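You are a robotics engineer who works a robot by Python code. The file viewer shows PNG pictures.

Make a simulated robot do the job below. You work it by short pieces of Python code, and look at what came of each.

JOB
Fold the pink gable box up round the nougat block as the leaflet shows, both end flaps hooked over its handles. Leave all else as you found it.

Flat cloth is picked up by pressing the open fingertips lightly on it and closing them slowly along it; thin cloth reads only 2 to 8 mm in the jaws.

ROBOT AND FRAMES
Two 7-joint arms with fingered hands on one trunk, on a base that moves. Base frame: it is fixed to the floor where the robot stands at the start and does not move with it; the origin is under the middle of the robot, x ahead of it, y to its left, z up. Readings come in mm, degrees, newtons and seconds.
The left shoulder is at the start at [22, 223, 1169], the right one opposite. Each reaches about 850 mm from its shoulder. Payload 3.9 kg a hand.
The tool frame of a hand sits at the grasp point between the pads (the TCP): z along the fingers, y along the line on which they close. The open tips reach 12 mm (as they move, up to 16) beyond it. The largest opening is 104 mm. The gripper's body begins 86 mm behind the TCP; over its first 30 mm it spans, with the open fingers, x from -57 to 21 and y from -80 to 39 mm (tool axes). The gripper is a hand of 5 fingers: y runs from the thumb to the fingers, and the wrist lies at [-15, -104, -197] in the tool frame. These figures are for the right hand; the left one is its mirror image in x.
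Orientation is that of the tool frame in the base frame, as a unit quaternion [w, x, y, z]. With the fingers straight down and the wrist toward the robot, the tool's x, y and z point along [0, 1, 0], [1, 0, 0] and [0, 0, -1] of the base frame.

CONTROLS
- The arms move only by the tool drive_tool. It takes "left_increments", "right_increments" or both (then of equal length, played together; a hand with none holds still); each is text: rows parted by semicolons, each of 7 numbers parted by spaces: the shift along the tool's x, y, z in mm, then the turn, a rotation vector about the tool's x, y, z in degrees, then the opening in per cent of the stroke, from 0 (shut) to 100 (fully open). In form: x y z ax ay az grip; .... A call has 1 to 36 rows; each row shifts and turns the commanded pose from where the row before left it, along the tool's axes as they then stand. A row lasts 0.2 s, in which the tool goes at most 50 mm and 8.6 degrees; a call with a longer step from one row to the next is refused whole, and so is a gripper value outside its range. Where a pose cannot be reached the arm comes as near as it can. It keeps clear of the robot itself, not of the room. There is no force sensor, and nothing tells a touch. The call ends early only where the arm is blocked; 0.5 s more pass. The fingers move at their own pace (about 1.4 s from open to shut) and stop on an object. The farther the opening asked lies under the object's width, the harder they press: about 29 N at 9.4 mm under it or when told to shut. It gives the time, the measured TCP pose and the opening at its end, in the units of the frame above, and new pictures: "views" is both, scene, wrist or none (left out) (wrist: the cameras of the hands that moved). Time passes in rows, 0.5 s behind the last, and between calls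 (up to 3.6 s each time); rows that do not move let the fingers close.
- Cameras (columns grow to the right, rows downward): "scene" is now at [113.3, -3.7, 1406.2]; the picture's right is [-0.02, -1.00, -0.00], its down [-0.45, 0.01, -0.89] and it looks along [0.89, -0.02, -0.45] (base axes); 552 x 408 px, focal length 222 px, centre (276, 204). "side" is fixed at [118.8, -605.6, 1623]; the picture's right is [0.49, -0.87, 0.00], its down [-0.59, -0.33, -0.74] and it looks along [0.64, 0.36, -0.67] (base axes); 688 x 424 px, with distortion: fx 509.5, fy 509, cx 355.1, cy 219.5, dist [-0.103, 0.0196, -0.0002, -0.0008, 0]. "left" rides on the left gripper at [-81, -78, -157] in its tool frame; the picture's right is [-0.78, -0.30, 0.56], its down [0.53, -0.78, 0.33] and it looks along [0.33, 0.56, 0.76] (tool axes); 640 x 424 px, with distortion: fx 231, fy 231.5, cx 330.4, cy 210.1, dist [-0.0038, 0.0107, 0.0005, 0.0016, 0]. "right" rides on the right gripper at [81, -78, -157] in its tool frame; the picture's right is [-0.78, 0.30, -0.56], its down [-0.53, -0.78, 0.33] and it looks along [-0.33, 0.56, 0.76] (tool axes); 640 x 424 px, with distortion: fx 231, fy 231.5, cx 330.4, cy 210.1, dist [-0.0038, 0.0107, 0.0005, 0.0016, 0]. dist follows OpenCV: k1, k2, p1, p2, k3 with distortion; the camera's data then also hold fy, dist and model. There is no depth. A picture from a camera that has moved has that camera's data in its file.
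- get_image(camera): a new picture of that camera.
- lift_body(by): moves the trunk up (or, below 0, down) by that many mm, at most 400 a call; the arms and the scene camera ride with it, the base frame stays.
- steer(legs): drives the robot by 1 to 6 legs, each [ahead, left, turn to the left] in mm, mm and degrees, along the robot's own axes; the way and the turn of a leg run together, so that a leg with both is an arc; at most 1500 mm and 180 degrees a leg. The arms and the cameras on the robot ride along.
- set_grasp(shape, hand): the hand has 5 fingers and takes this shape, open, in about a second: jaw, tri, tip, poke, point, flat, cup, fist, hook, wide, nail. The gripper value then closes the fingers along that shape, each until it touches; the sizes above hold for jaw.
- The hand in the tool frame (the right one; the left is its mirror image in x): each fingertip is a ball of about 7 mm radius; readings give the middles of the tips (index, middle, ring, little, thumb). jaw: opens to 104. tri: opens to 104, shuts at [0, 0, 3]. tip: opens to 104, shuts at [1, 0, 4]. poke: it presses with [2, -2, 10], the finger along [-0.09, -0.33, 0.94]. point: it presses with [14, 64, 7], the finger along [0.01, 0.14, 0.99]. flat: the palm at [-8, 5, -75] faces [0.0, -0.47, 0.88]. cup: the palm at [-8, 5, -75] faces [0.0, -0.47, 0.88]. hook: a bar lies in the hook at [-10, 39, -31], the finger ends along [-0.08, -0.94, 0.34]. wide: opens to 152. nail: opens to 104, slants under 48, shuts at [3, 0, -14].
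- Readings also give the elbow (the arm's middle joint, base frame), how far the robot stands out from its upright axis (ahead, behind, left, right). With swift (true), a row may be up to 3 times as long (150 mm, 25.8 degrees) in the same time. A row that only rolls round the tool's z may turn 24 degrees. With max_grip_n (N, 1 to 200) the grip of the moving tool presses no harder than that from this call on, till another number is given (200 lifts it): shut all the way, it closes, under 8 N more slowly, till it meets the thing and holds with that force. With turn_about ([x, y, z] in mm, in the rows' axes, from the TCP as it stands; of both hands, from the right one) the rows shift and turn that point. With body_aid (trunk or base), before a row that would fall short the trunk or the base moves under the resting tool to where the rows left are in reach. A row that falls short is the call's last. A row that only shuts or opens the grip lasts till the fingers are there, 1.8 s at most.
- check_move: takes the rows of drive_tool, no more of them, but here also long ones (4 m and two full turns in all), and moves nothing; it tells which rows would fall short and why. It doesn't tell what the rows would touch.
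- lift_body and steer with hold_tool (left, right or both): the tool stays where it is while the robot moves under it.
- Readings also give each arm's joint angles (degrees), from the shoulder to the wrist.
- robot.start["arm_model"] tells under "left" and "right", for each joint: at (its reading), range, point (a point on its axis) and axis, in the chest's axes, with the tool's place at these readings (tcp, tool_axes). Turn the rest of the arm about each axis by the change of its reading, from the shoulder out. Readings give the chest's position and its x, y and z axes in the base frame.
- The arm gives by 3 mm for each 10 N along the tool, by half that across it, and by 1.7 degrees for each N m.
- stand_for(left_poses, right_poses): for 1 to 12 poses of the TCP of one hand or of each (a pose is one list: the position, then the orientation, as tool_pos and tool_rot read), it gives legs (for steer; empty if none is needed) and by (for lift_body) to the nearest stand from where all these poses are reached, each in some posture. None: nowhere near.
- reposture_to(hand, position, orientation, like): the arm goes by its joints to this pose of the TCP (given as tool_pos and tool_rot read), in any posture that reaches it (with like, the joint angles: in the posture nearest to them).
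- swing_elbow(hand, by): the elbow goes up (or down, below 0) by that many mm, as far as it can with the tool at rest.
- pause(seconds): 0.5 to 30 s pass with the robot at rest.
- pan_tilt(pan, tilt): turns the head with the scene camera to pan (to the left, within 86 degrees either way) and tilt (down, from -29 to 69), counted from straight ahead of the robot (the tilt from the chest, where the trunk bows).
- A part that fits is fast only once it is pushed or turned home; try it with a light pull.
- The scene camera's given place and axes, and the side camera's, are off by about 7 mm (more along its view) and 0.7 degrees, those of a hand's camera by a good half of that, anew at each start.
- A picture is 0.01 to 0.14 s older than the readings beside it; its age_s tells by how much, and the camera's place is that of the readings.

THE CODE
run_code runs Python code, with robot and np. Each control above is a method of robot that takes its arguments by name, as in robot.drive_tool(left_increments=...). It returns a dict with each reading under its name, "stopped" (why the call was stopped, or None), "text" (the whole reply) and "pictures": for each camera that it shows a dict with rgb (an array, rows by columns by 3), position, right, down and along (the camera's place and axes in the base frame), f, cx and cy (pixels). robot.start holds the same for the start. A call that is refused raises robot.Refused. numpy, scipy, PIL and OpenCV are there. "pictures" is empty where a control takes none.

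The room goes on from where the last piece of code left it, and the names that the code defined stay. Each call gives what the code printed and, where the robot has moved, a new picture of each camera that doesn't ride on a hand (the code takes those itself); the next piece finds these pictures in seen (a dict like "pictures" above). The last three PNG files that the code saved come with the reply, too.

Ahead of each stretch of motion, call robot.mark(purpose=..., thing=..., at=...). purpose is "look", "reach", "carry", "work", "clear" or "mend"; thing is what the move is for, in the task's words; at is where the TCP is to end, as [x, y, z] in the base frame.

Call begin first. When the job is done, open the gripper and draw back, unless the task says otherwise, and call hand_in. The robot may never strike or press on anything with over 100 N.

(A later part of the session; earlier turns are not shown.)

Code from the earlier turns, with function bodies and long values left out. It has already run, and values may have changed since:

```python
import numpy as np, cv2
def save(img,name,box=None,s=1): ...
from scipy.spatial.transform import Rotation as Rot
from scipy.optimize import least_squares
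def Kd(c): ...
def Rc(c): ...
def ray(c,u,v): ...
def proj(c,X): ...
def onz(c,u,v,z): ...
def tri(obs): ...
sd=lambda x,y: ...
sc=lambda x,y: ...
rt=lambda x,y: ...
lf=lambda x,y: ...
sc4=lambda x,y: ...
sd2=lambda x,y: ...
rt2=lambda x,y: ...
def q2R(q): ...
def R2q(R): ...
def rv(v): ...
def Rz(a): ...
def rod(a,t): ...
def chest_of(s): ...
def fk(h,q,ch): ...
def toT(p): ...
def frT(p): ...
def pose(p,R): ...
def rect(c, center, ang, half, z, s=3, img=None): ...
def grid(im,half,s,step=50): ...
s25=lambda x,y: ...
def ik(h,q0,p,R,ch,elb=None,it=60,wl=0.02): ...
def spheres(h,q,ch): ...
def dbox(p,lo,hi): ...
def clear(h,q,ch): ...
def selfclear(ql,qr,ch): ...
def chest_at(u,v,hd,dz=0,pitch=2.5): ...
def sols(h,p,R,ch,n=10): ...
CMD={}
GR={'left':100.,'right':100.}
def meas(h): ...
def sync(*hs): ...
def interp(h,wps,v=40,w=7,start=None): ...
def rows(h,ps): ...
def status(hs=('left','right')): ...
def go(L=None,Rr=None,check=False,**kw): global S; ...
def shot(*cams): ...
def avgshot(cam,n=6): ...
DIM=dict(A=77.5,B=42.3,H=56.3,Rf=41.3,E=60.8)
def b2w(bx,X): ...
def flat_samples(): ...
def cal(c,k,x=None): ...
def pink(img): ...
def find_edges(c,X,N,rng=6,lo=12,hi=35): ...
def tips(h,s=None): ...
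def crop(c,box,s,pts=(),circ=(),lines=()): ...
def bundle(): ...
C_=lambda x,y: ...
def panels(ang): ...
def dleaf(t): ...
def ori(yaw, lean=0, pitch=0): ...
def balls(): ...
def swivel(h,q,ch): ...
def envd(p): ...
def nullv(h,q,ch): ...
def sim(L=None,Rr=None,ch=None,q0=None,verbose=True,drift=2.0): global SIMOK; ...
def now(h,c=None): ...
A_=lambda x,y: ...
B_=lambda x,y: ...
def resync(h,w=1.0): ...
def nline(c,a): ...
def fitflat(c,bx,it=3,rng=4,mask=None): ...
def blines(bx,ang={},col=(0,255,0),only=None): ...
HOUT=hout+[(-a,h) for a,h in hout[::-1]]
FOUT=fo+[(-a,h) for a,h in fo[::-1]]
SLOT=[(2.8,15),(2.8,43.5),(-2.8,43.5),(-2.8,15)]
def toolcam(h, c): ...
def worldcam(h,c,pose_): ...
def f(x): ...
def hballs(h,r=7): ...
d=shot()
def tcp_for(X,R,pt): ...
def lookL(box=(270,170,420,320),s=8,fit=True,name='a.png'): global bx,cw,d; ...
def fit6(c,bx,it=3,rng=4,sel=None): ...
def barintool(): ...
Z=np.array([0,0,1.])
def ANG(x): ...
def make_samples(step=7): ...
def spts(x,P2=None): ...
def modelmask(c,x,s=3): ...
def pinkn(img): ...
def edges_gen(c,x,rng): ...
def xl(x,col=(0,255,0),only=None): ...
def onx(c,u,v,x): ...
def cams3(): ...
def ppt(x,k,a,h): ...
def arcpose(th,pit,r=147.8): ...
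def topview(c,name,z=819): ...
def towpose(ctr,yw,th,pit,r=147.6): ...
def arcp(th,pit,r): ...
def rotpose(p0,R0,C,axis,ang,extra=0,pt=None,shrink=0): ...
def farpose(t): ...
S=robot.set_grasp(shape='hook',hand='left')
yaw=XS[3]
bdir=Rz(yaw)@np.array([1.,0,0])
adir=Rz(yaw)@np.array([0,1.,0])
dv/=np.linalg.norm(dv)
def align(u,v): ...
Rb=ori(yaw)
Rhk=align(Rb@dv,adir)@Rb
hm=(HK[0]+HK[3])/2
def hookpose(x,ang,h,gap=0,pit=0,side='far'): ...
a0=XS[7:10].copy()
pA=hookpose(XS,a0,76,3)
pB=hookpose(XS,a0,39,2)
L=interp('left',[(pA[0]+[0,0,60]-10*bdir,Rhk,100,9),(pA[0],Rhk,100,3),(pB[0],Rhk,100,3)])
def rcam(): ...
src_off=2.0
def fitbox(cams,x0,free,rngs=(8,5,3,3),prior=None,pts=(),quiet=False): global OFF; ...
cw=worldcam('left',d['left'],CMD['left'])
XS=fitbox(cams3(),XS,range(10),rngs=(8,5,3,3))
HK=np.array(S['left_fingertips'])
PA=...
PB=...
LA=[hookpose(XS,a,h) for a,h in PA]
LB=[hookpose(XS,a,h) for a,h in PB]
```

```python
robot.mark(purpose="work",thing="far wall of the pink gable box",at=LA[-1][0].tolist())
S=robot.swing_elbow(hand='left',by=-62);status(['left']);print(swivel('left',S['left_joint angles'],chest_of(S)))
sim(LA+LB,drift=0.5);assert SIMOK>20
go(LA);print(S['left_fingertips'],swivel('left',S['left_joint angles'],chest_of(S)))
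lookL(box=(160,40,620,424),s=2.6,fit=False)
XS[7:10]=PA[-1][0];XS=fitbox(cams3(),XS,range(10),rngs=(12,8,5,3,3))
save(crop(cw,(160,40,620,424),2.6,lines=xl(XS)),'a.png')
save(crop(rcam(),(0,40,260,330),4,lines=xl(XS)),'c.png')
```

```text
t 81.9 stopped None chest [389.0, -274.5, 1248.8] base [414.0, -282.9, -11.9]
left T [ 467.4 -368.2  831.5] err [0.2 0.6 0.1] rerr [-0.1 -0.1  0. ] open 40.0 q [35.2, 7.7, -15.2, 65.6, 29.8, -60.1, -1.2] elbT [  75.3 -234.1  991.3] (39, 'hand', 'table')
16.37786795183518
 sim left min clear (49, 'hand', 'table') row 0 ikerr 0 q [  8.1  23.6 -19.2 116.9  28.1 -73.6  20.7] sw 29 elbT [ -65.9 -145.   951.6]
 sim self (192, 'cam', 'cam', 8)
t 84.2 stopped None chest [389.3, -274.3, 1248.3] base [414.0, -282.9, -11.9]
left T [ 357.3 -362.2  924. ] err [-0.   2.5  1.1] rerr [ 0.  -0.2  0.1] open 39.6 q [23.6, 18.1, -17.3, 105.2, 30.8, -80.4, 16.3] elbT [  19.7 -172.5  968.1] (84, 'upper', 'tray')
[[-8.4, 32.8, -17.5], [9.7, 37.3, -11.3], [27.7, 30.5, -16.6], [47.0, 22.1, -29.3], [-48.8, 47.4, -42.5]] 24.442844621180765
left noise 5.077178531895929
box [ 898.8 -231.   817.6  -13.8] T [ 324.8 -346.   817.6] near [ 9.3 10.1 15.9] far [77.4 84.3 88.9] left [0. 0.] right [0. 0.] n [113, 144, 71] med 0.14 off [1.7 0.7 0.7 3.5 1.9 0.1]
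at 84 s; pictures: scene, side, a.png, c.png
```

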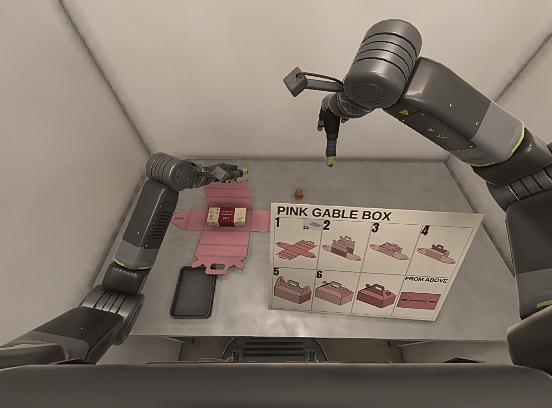

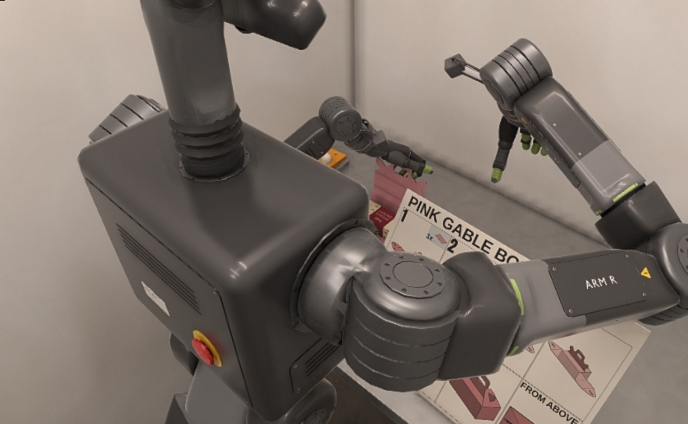

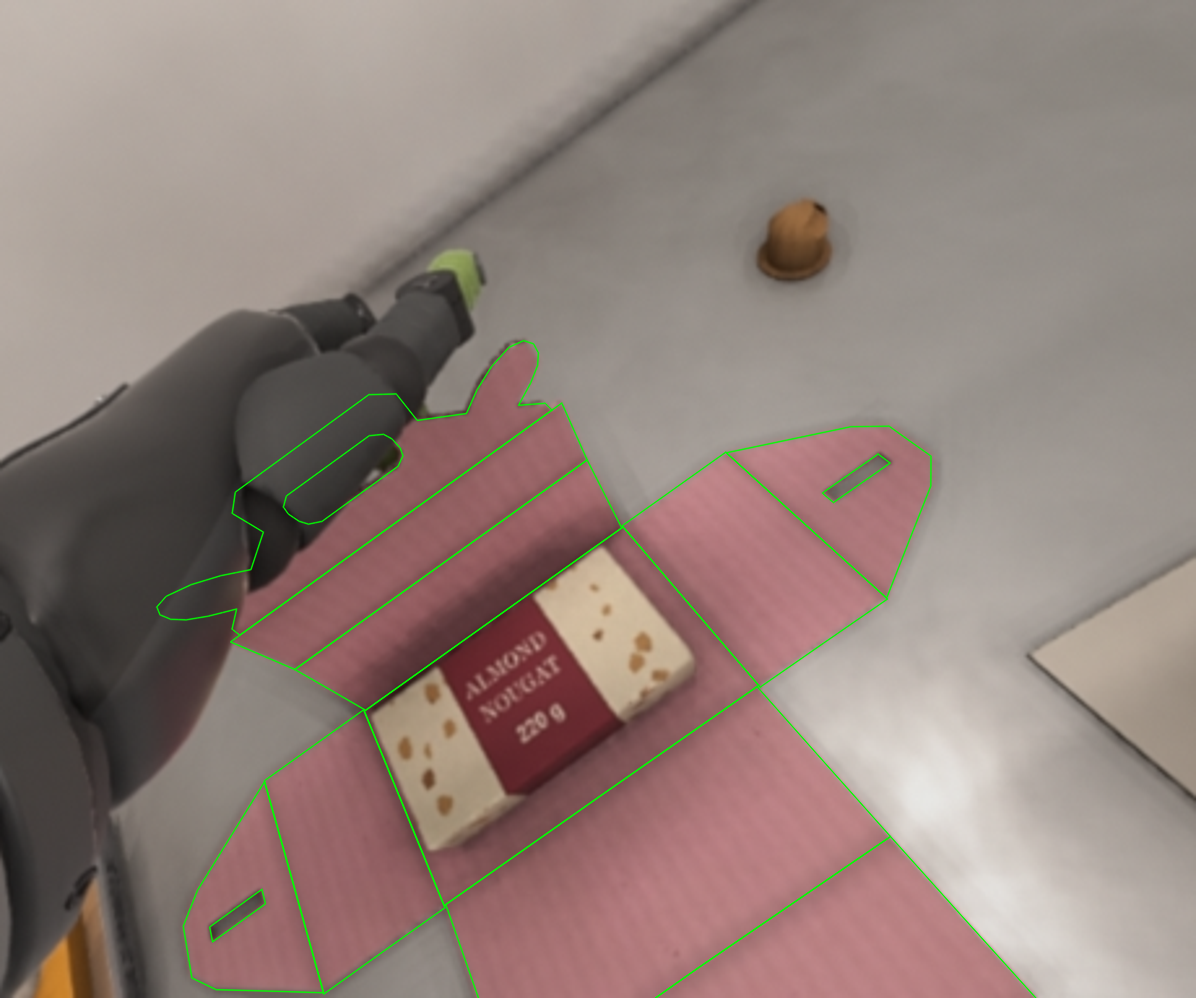

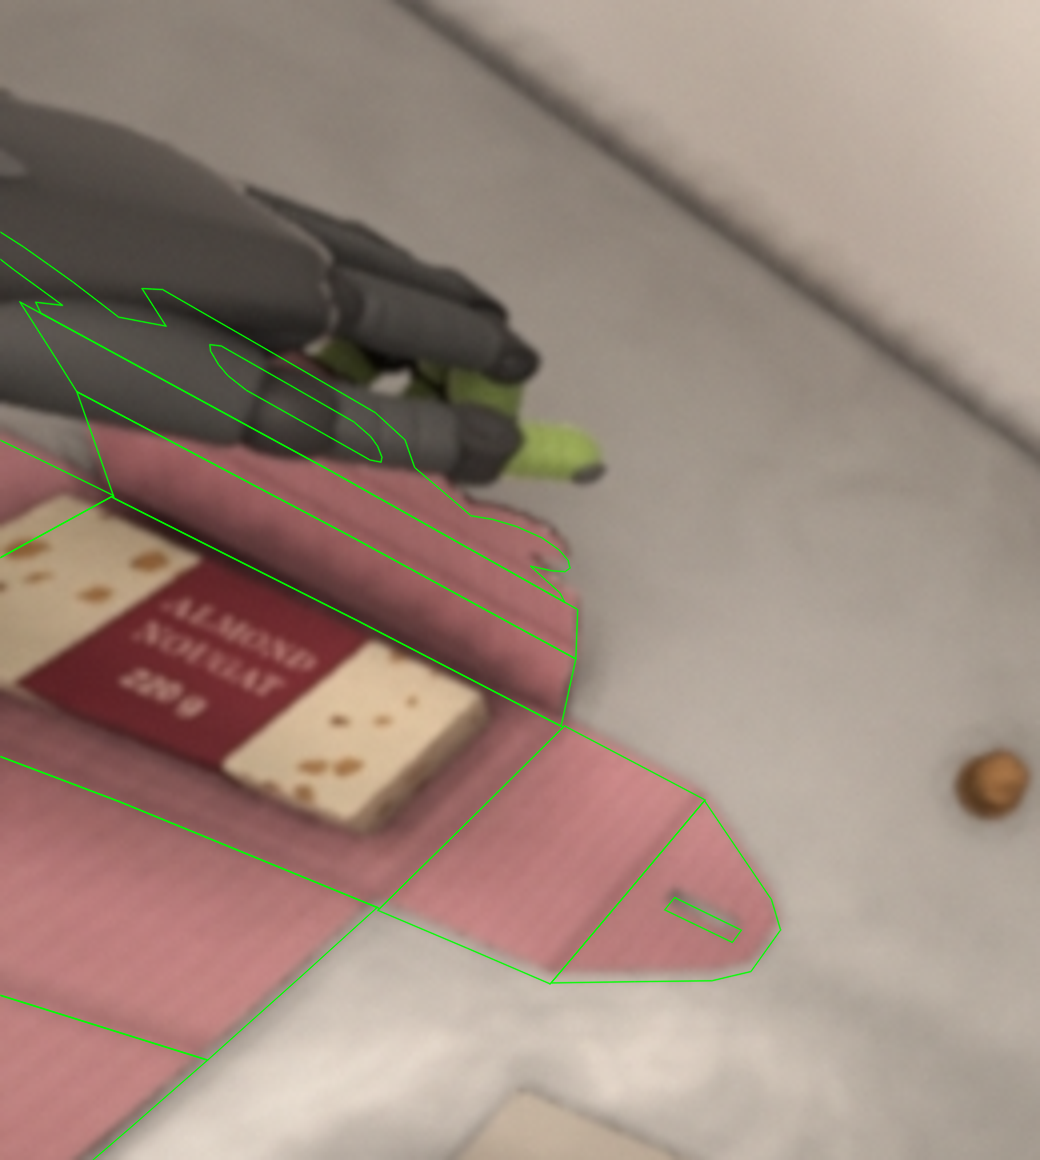

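```python
PB=[((84,92,96),24),((91,99,103),20),((98,107,111),15),((104,114,118),11),((109,119,122),8),((112,123,126),7),((112,123,126),7)]
LB=[hookpose(XS,a,h) for a,h in PB]
sim(LB,drift=0.5);assert SIMOK>20
robot.mark(purpose="work",thing="far wall of the pink gable box",at=LB[-1][0].tolist())
go(LB);print(S['left_fingertips'])
lookL(box=(160,40,620,424),s=2.6,fit=False)
XS[7:10]=PB[-1][0];XS=fitbox(cams3(),XS,range(10),rngs=(12,8,5,3,3))
save(crop(cw,(160,40,620,424),2.6,lines=xl(XS)),'a.png')
save(crop(rcam(),(0,40,260,330),4,lines=xl(XS)),'c.png')
```

```text
sim left min clear (82, 'upper', 'tray') row 0 ikerr 0 q [ 12.9  23.1 -19.4 115.9  29.5 -77.2  21.4] sw 29 elbT [ -40.4 -147.7  955.9]
 sim self (194, 'cam', 'cam', 0)
t 86.2 stopped None chest [389.2, -274.1, 1248.3] base [414.0, -282.9, -11.9]
left T [ 295.3 -363.8  897. ] err [ 0.6 -0.2  1.5] rerr [-0.  -0.1  0.1] open 39.6 q [11.8, 20.6, -16.9, 116.1, 28.4, -78.5, 18.7] elbT [ -48.3 -161.5  953.6] (83, 'cam', 'leaf')
[[-8.4, 32.8, -17.5], [9.7, 37.3, -11.3], [27.7, 30.5, -16.6], [47.0, 22.1, -29.3], [-48.8, 47.4, -42.5]]
left noise 4.115837751020673
box [ 899.2 -229.6  817.7  -14. ] T [ 324.9 -344.6  817.7] near [ 9.6 10.7 14.5] far [114.7 118.6 126.4] left [0. 0.] right [0. 0.] n [111, 94, 52] med 0.12 off [ 0.8 -0.8  0.9  3.2  0.8 -2.2]
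at 86 s; pictures: scene, side, a.png, c.png
```

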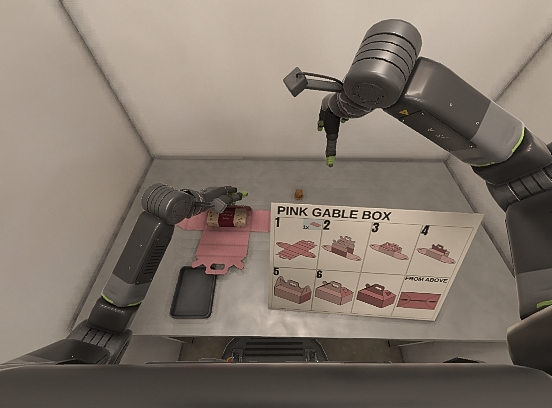

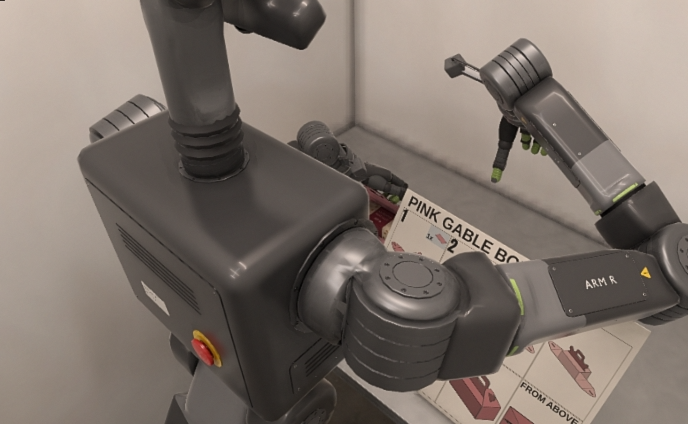

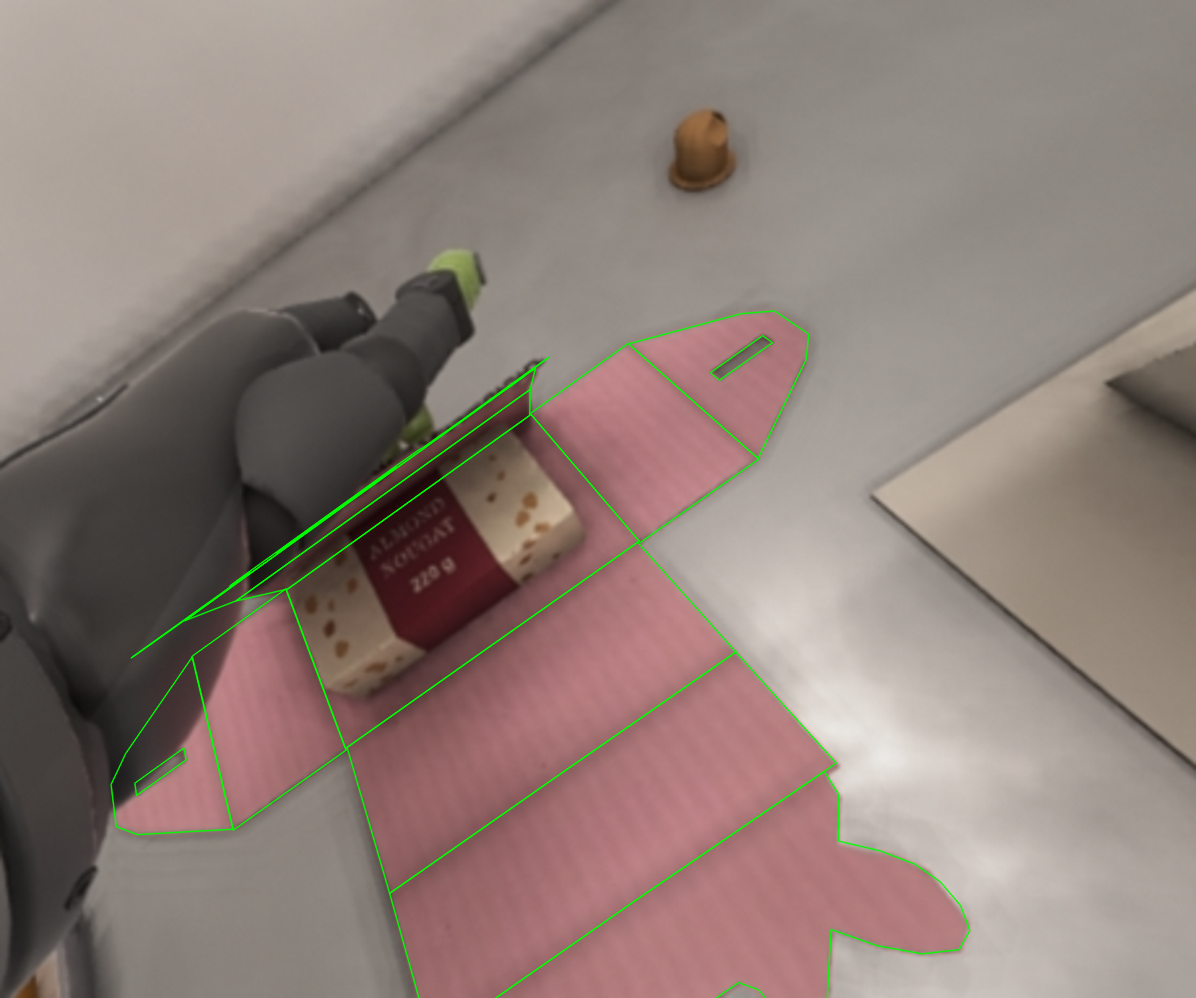

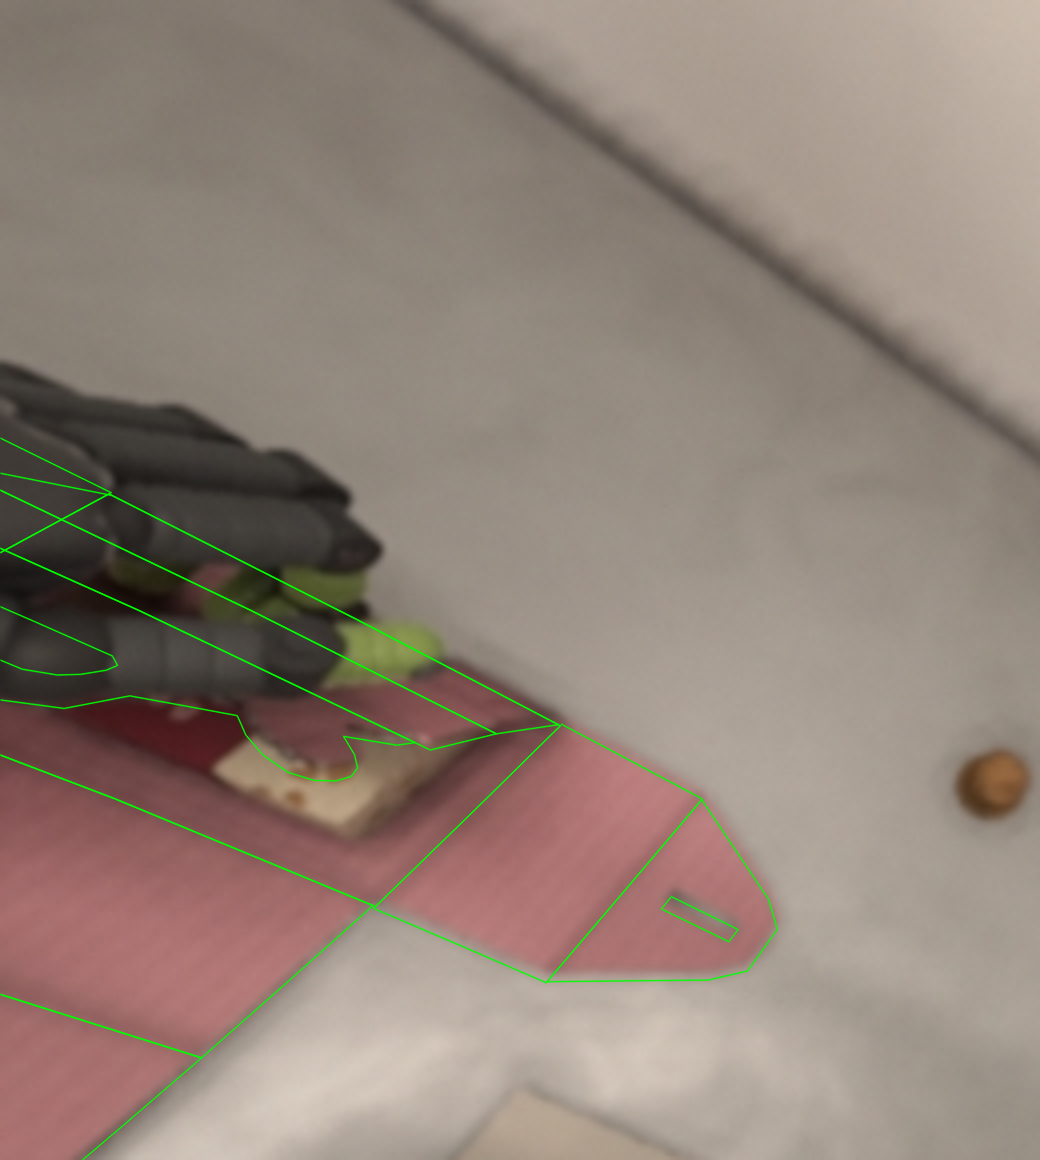

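```python
PC=[((106,114,117),11),((98,104,106),17),((90,93,94),24),((82,83,84),31),((74,74,74),37),((68,68,68),42)]
LC=[hookpose(XS,a,h) for a,h in PC]
sim(LC,drift=0.5);assert SIMOK>20
robot.mark(purpose="clear",thing="far wall of the pink gable box",at=LC[-1][0].tolist())
go(LC);print(S['left_fingertips'])
lookL(box=(160,40,620,424),s=2.6,fit=False)
XS[7:10]=(70,72,72);XS=fitbox(cams3(),XS,range(10),rngs=(14,10,8,5,3,3))
save(crop(cw,(160,40,620,424),2.6,lines=xl(XS)),'a.png')
save(crop(rcam(),(0,40,260,330),4,lines=xl(XS)),'c.png')
```

```text
sim left min clear (84, 'cam', 'leaf') row 0 ikerr 0 q [ 29.8  18.1 -20.6  96.6  32.7 -77.1  16.1] sw 27 elbT [  45.5 -174.8  984.9]
 sim self (191, 'cam', 'cam', 3)
t 87.9 stopped None chest [389.3, -274.6, 1248.9] base [414.0, -282.9, -11.9]
left T [ 393.3 -364.1  923.1] err [ 0.7  1.6 -0.1] rerr [ 0.  -0.1 -0. ] open 39.8 q [29.1, 16.6, -18.4, 96.8, 31.7, -78.2, 14.2] elbT [  41.8 -181.8  979.1] (92, 'upper', 'tray')
[[-7.7, 33.3, -15.7], [9.7, 37.3, -11.3], [27.7, 30.5, -16.6], [47.0, 22.1, -29.3], [-48.8, 47.4, -42.5]]
left noise 1.4214646191940796
box [ 897.8 -229.9  817.8  -13.8] T [ 323.6 -345.1  817.8] near [ 9.4 11.4 14.7] far [74.  73.5 77.3] left [0. 0.] right [0. 0.] n [105, 165, 88] med 0.15 off [ 2.5 -0.2 -0.2  3.6  0.9  1.4]
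at 88 s; pictures: scene, side, a.png, c.png
```

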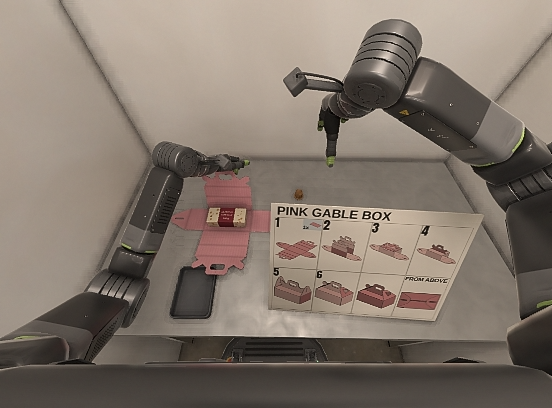

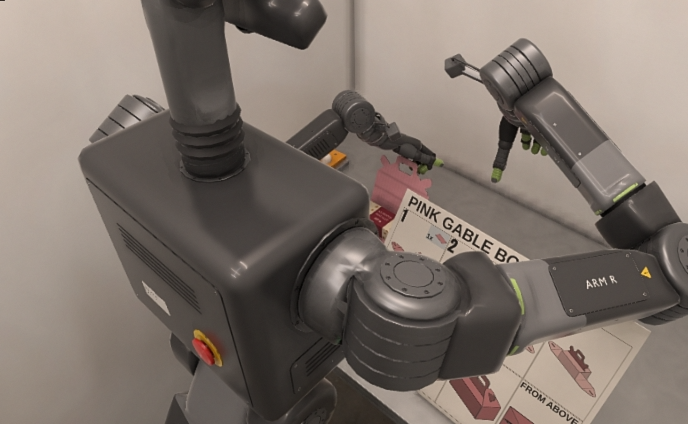

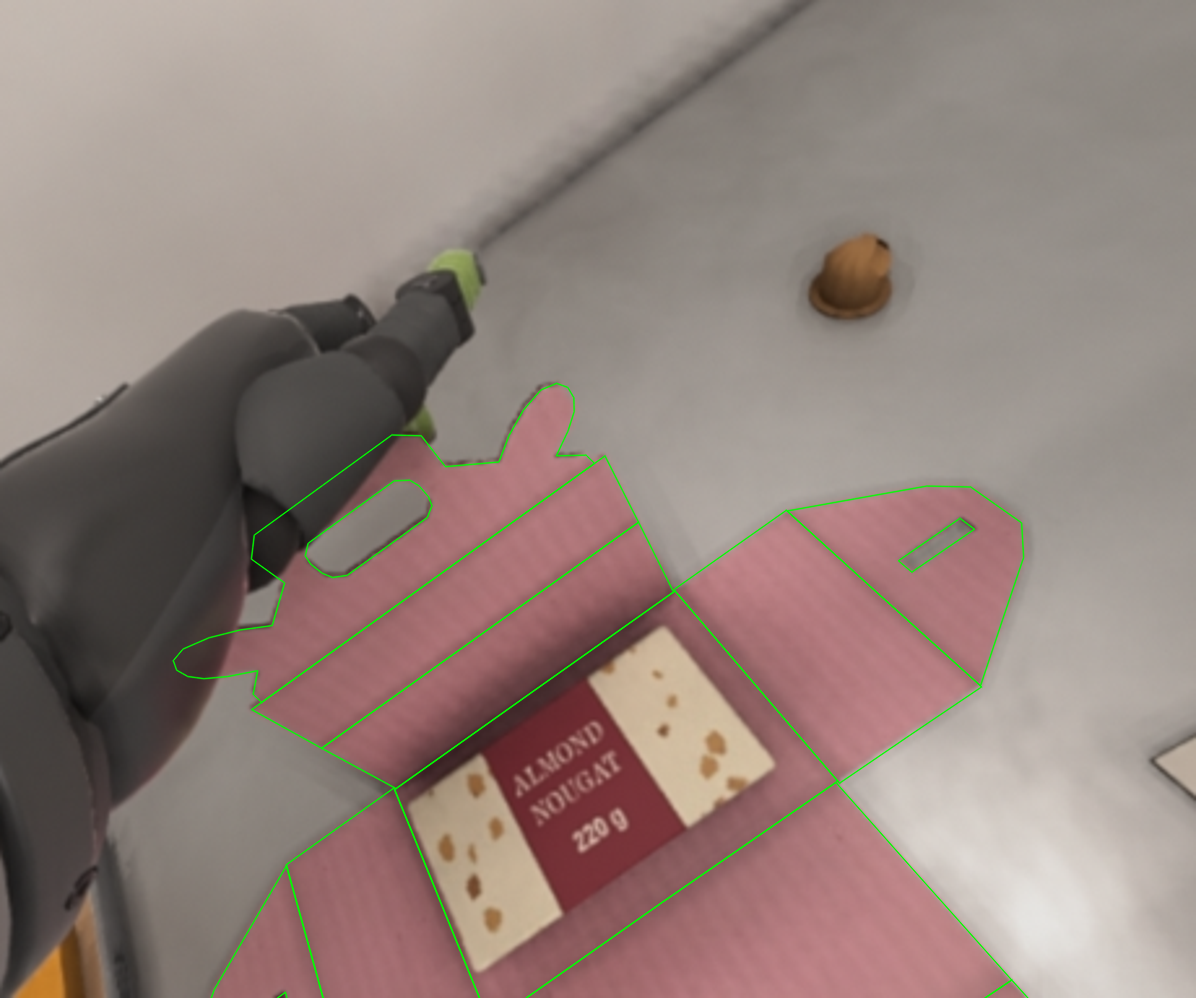

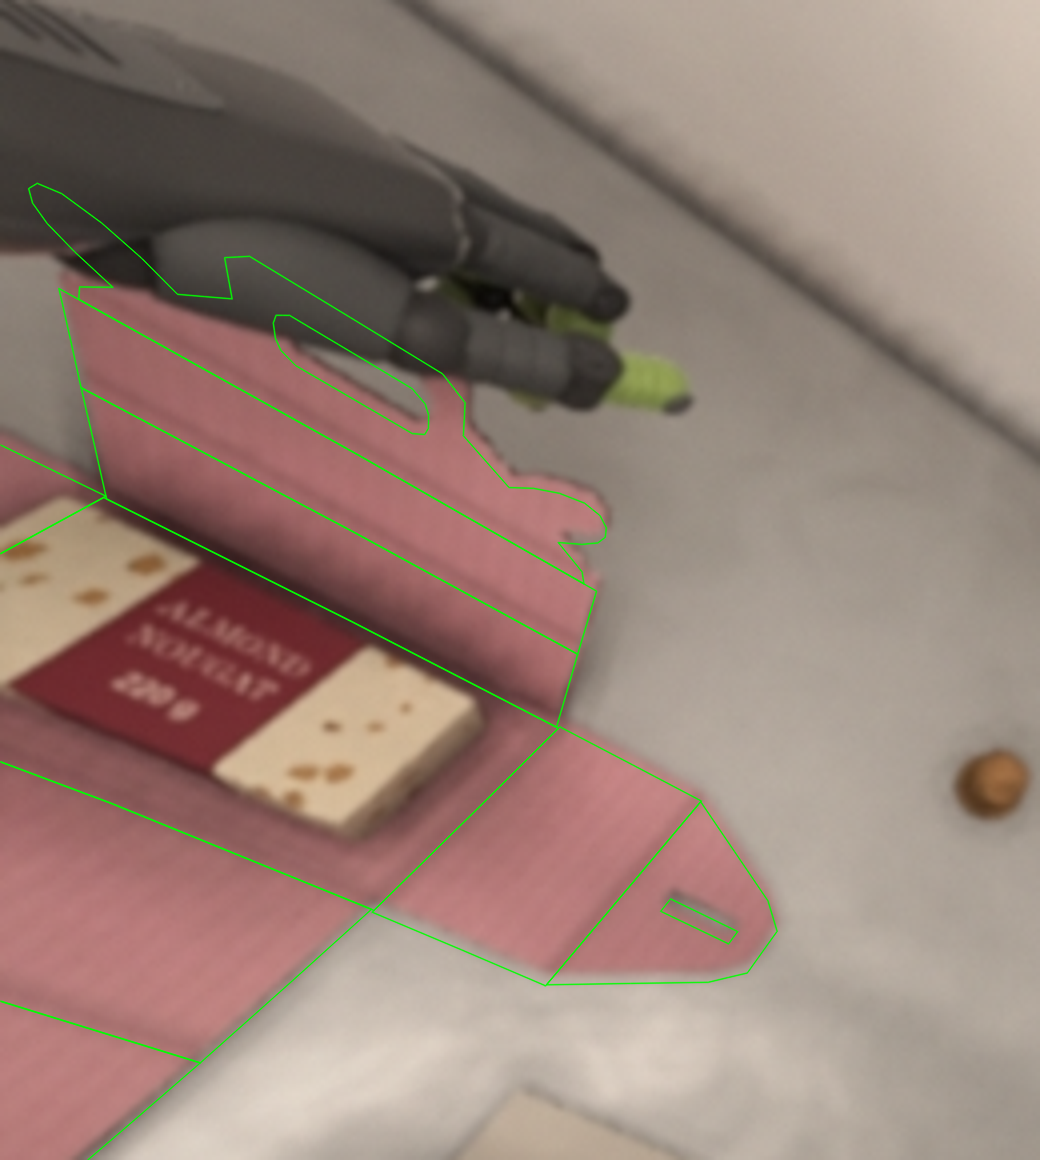

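```python
yaw=XS[3];bdir=Rz(yaw)@np.array([1.,0,0]);adir=Rz(yaw)@np.array([0,1.,0])
p0,R0=CMD['left']
Rs=ori(yaw,6,12)
pup=p0+70*Z+8*bdir;pmid=frT([290,-355,1005])
L=interp('left',[(p0+30*Z+10*bdir,R0,100,1),(pup,R0,100,1),(pmid,ori(yaw-3,9,5),100,3)])
sim(L,drift=0.5);assert SIMOK>20
robot.mark(purpose="reach",thing="near wall of the pink gable box",at=ppt(XS,'nearhandle',-26,50).tolist())
go(L)
S=robot.set_grasp(shape='nail',hand='left');print(S['left_fingertips'])
GR['left']=44
THB=np.array([-2.5,-30,-15.])
def thumbpose(x,ang,h,R,gap=0,a=-26):
    xx=np.array(x);xx[4:7]=ang
    o,e,dd,_,_=panels(ANG(xx))['nearhandle'];X=b2w(xx[:4],o+h*dd+a*e);dw=Rz(xx[3])@dd;n=-np.cross(adir,dw)
    return X+n*(8.5+gap)-R@THB,R,44
a0=XS[4:7].copy();pA=thumbpose(XS,a0,76,Rs,2.5)
L=interp('left',[(frT([190,-358,950]),Rs,44,3),(pA[0]+45*Z,Rs,44,3)])
sim(L,drift=0.5);assert SIMOK>20
go(L);print(S['left_fingertips'],S['left_opening'])
lookL(box=(160,40,620,424),s=2.6,fit=False)
XS=fitbox(cams3(),XS,range(10))
save(crop(cw,(160,0,620,424),2.6,lines=xl(XS),circ=hballs('left')[::4]),'a.png')
```

```text
sim left min clear (94, 'cam', 'leaf') row 4 ikerr 0 q [ 23.9  22.4 -21.  129.5  22.  -98.3  34.8] sw 29 elbT [  14.4 -152.4  976.4]
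 sim self (130, 'cam', 'cam', 3)
t 89.3 stopped None chest [389.0, -274.4, 1249.5] base [414.0, -282.9, -11.9]
left T [ 290.5 -353.1 1007.9] err [0.8 1.7 2.9] rerr [-0.1 -0.1 -0.1] open 39.8 q [23.2, 20.4, -18.8, 129.7, 21.2, -99.4, 32.5] elbT [  12.8 -162.5  970.6] (93, 'upper', 'tray')
[[0.0, 55.5, 2.7], [9.5, -2.6, -43.6], [24.7, -6.3, -53.2], [36.6, -7.6, -56.7], [-4.4, -54.5, 2.7]]
 sim left min clear (63, 'hand', 'tray') row 5 ikerr 24.5 q [-17.3  30.9 -34.8 141.7 -17.9 -70.4  49.4] sw 24 elbT [-196.1 -111.7  971. ]
 sim self (161, 'cam', 'cam', 0)
t 91.7 stopped None chest [389.1, -274.5, 1249.5] base [414.0, -282.9, -11.9]
left T [ 212.1 -356.3  962. ] err [67.2 -6.4 82.4] rerr [-0.4  1.5 -0.7] open 52.1 q [2.8, 24.4, -25.2, 143.8, 3.0, -90.2, 37.8] elbT [ -93.4 -145.4  948.9] (92, 'cam', 'leaf')
[[-0.7, 33.4, -8.4], [9.3, -4.4, -46.8], [24.6, -6.8, -54.6], [36.0, -8.1, -61.5], [-1.6, -32.2, -13.6]] 52.1
left noise 1.1700615883885308
box [ 899.2 -237.3  819.   -13.7] T [ 326.5 -352.1  819. ] near [ 9.7 11.7 15.5] far [73.8 73.9 76.5] left [0. 0.] right [0. 0.] n [10, 123, 110] med 0.13 off [-0.   7.1 -0.1  2.   8.2  0.4]
at 92 s; pictures: scene, side, a.png
```

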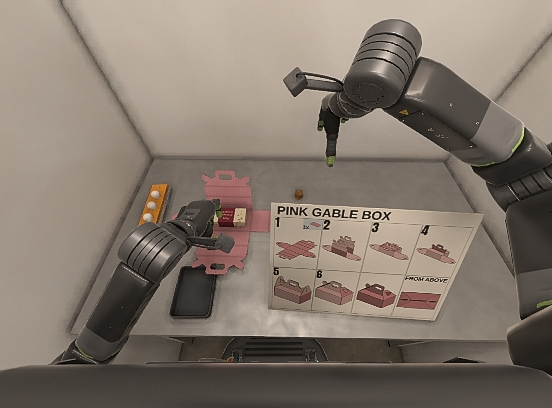

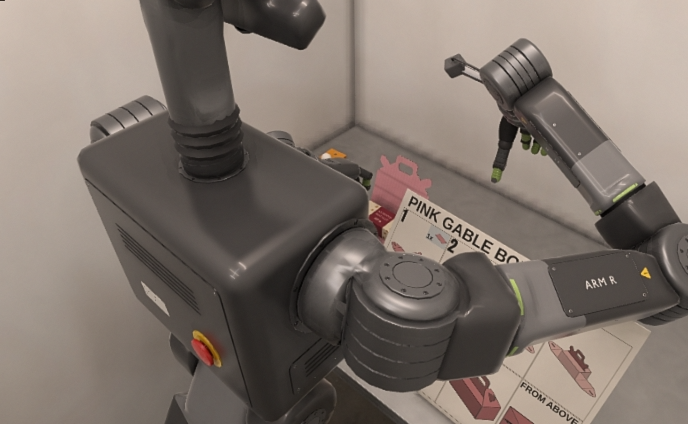

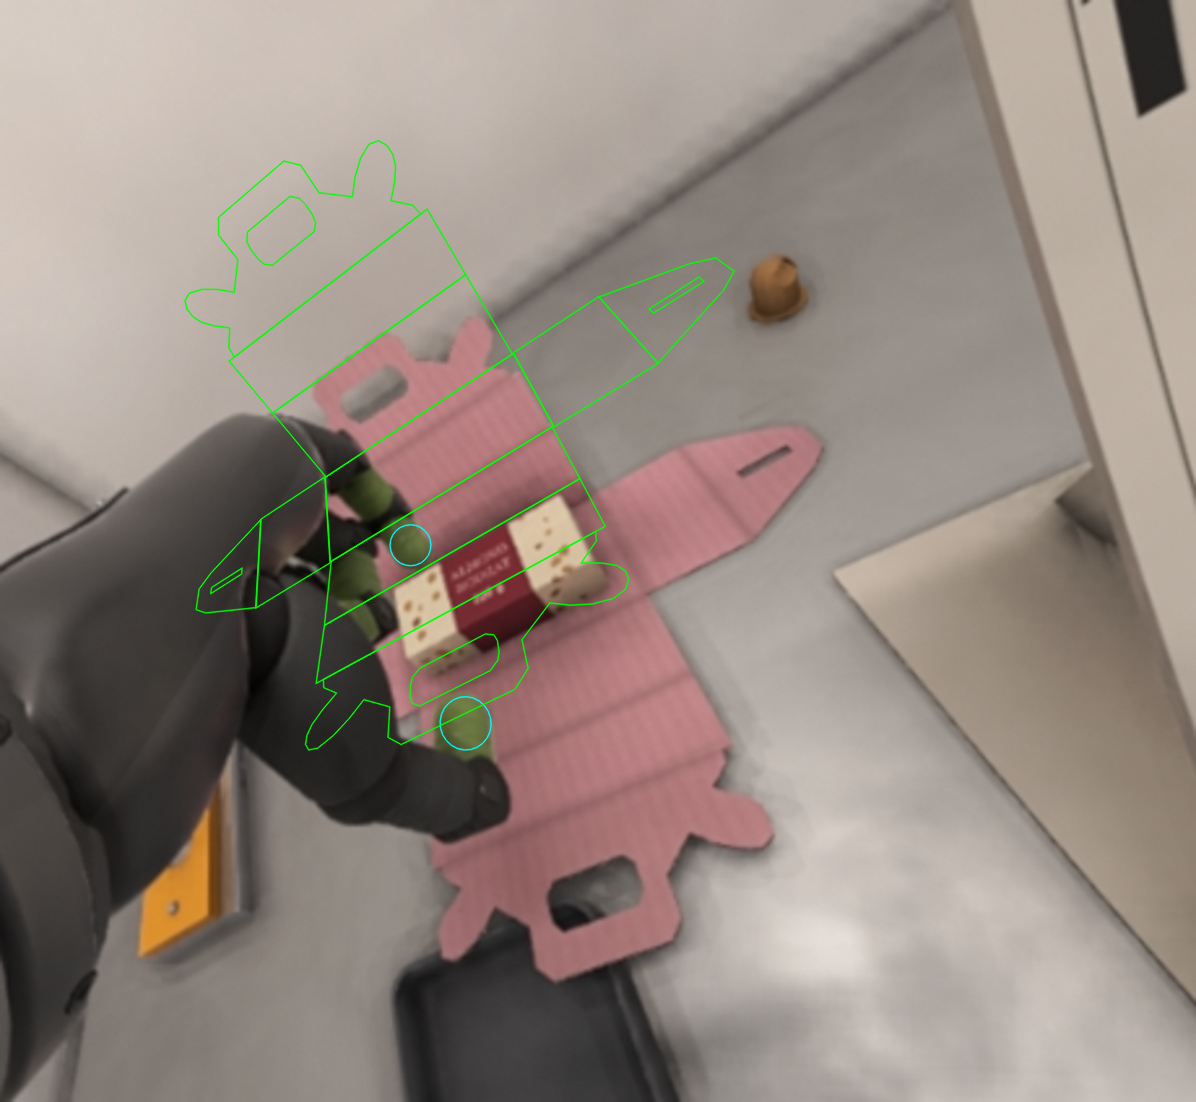

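```python
import inspect
p1,R1=meas('left');p2,R2=now('left')
print(toT(p1),toT(p2),np.degrees(Rot.from_matrix(R1@R2.T).as_rotvec()))
CMD['left']=((p1+p2)/2,R1@Rot.from_rotvec(0.5*Rot.from_matrix(R1.T@R2).as_rotvec()).as_matrix())
XS[:2]=[898.5,-230]
d=shot();d['left']=avgshot('left',3)
cw=worldcam('left',d['left'],CMD['left'])
XS=fitbox(cams3(),XS,[0,1,3,4,5,6,7,8,9])
save(crop(cw,(0,0,640,424),2,circ=hballs('left')[::4],lines=xl(XS)),'a.png')
save(crop(rcam(),(0,0,640,424),2,lines=xl(XS)),'b.png')
save(crop(cal(d['scene'],'scene'),(0,0,552,408),2,lines=xl(XS)),'c.png')
print(THB, hballs('left'))
```

```text
[ 212.1 -356.3  962. ] [ 211.1 -356.9  960.6] [-0.  -0.1  0.1]
left noise 2.0113123367216055
box [ 898.7 -229.1  819.   -13.8] T [ 324.3 -344.2  819. ] near [ 9.9 10.7 16.6] far [74.2 73.7 76.8] left [0. 0.] right [0. 0.] n [127, 122, 110] med 0.15 off [ 0.2 -1.1  0.5  2.6 -0.   0.6]
[ -2.5 -30.  -15. ] [(array([ 816.4, -224.6,  975.7]), 7), (array([ 776.9, -200.5, 1005.1]), 7), (array([ 777.2, -184.1, 1010.5]), 7), (array([ 777.7, -171.7, 1015.6]), 7), (array([ 752.6, -210. ,  968.9]), 7)]
at 92 s; pictures: a.png, b.png, c.png
```

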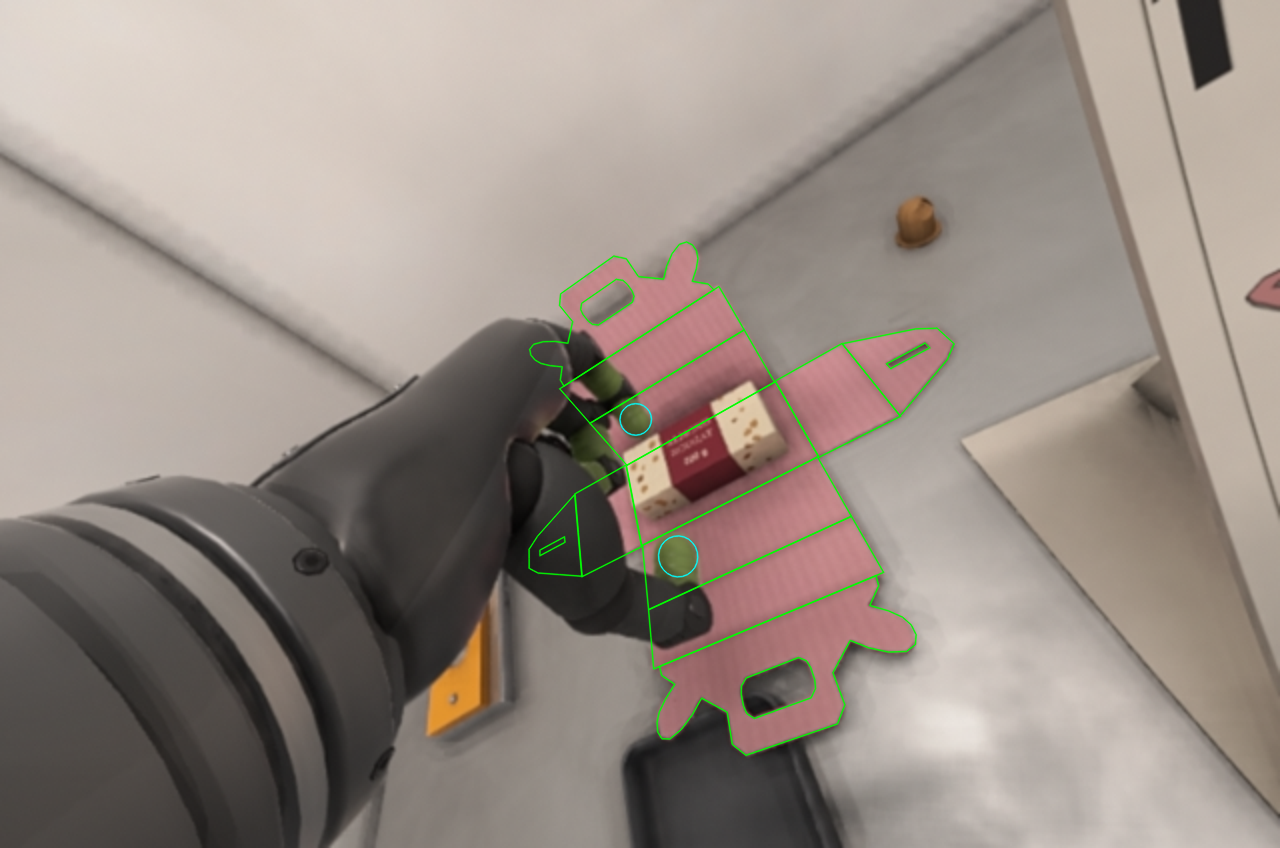

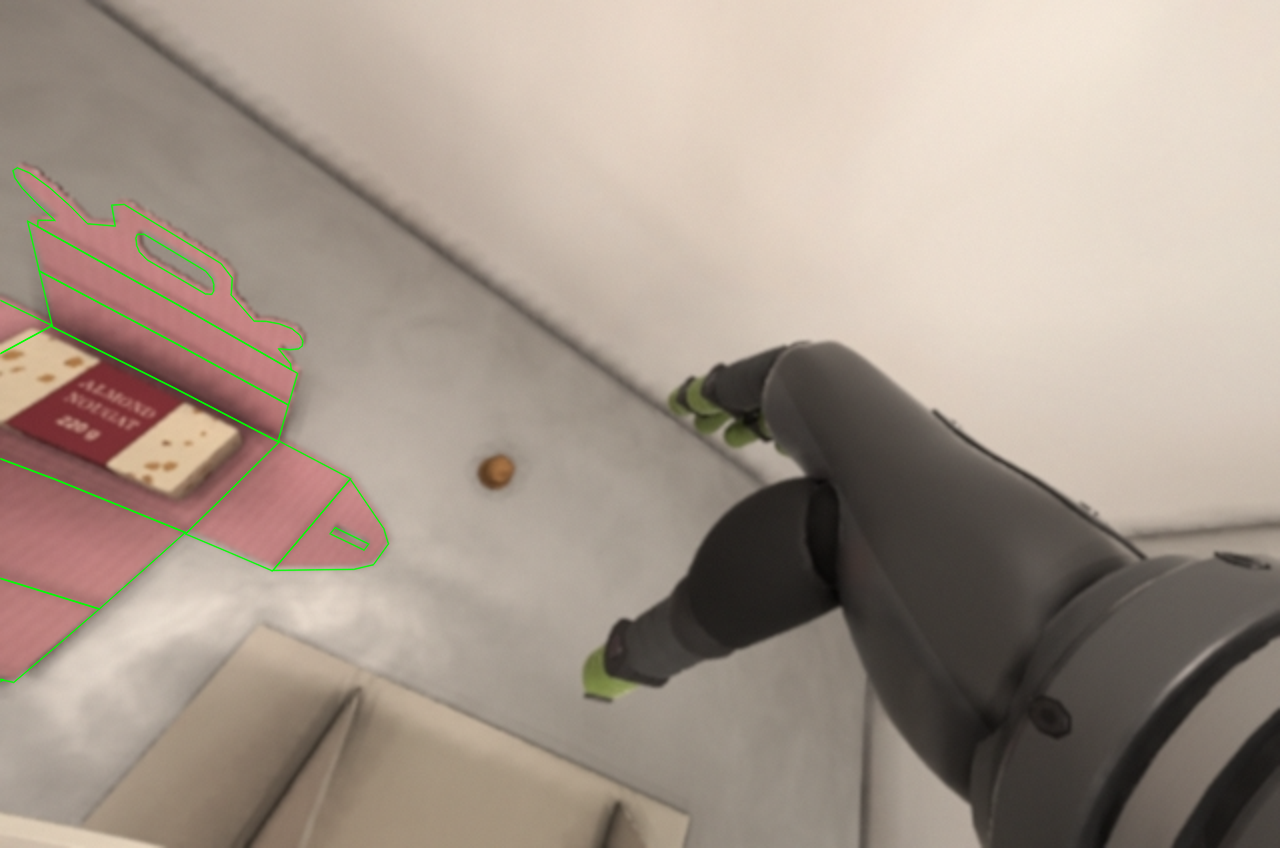

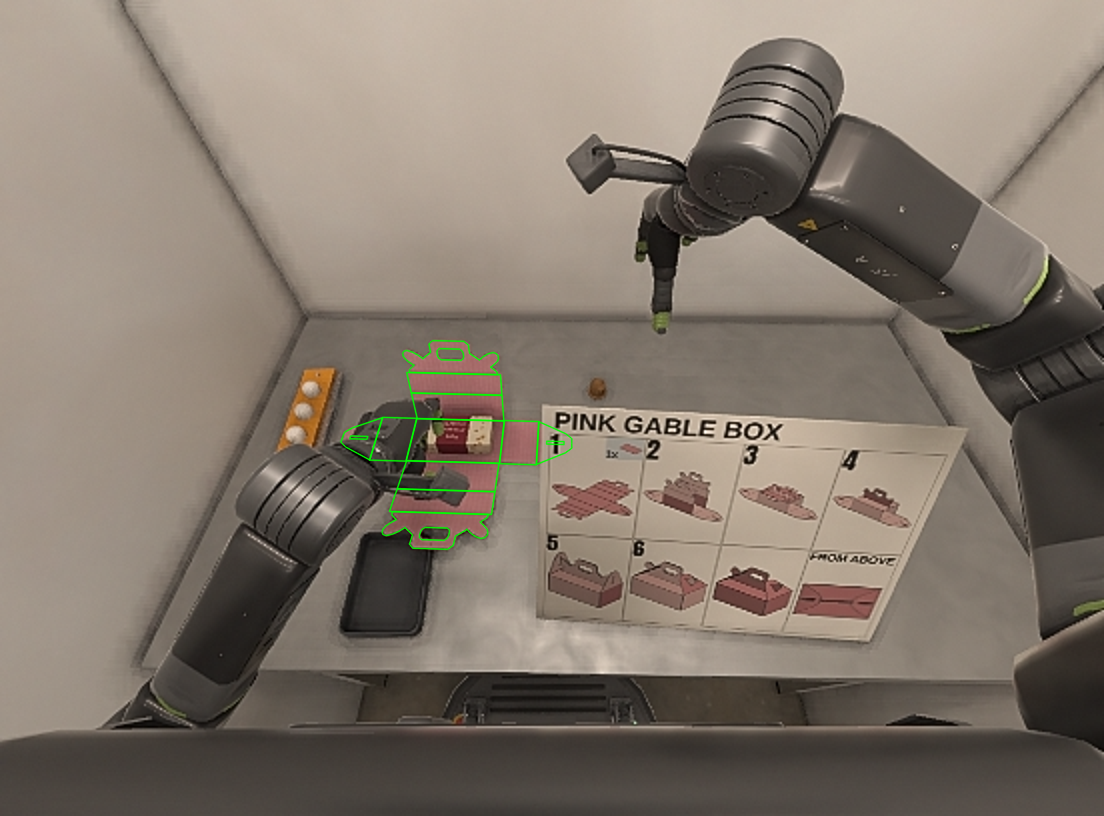

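```python
c=avgshot('scene',8)
save(c['rgb'],'a.png',(262,195,490,325),6)
```

```text
scene noise 1.0878451272898977
at 92 s; pictures: a.png
```

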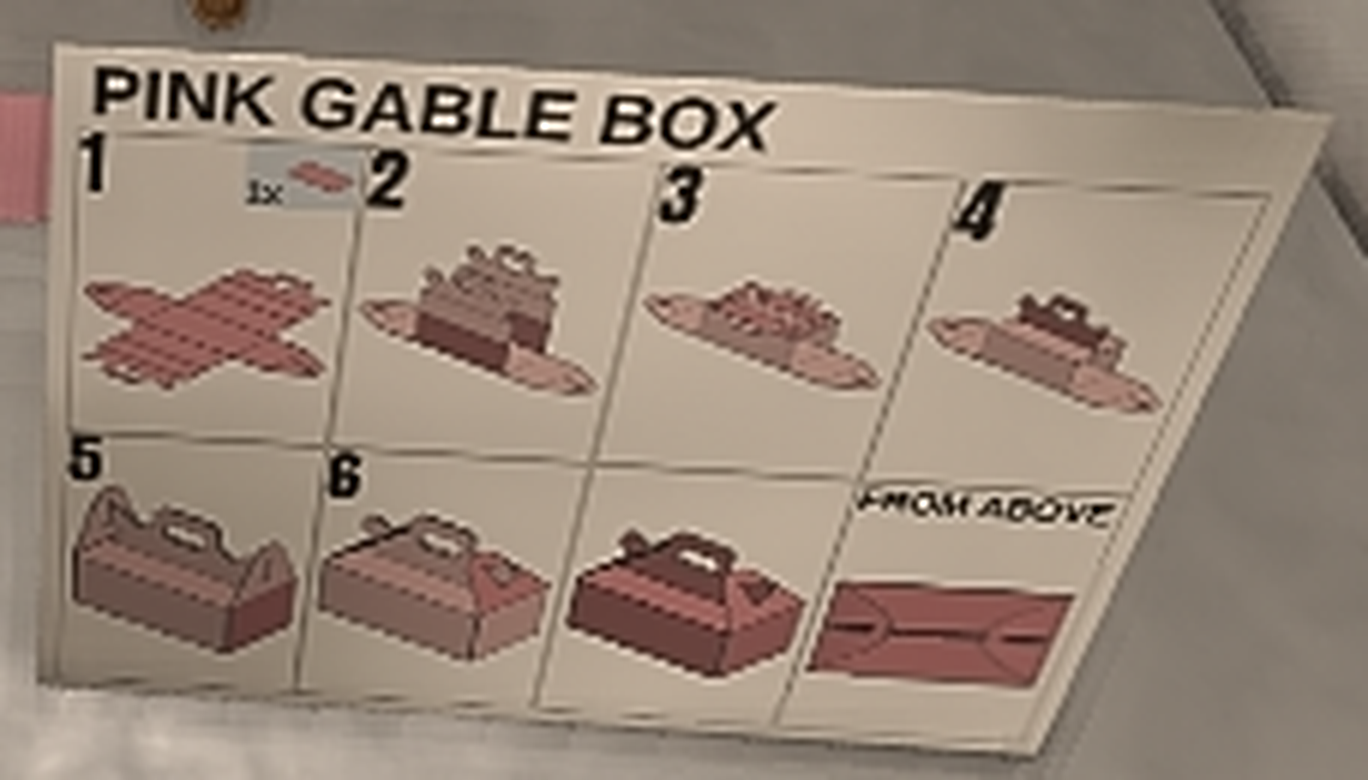

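```python
print(np.array(HOUT).T);print(np.array(FOUT).T);print(SLOT);print(DIM)
for j in robot.start['arm_model']['right']['joints'] if 'joints' in robot.start['arm_model']['right'] else robot.start['arm_model']['right']: print(j)
print(S['left_fingertips'],S['right_fingertips'])
```

```text
[[ 70.   68.7  60.   67.   71.5  73.3  73.   70.5  65.5  58.   50.5  43.6  29.7  29.7  23.5 -23.5 -29.7 -29.7 -43.6 -50.5 -58.  -65.5 -70.5 -73.  -73.3 -71.5
  -67.  -60.  -68.7 -70. ]
 [  0.    6.   14.3  20.5  26.   31.   36.   40.   41.5  39.   34.   27.4  39.   54.   60.3  60.3  54.   39.   27.4  34.   39.   41.5  40.   36.   31.   26.
   20.5  14.3   6.    0. ]]
[[ 41.3  18.5   9.5  -9.5 -18.5 -41.3]
 [  0.   46.   56.3  56.3  46.    0. ]]
[(2.8, 15), (2.8, 43.5), (-2.8, 43.5), (-2.8, 15)]
{'A': 75.0975, 'B': 40.988699999999994, 'H': 54.5547, 'Rf': 40.01969999999999, 'E': 58.9152}
at
range
point
axis
slides
tcp
tool_axes
ax
pt
[[-0.7, 33.4, -8.4], [9.3, -4.4, -46.8], [24.6, -6.8, -54.6], [36.0, -8.1, -61.5], [-1.6, -32.2, -13.6]] [[6.1, 58.4, 2.8], [-11.1, 59.0, 3.9], [-27.5, 60.1, -0.2], [-43.6, 57.2, -19.5], [-0.1, -58.7, 2.1]]
at 92 s; pictures: none, as the robot has not moved
```

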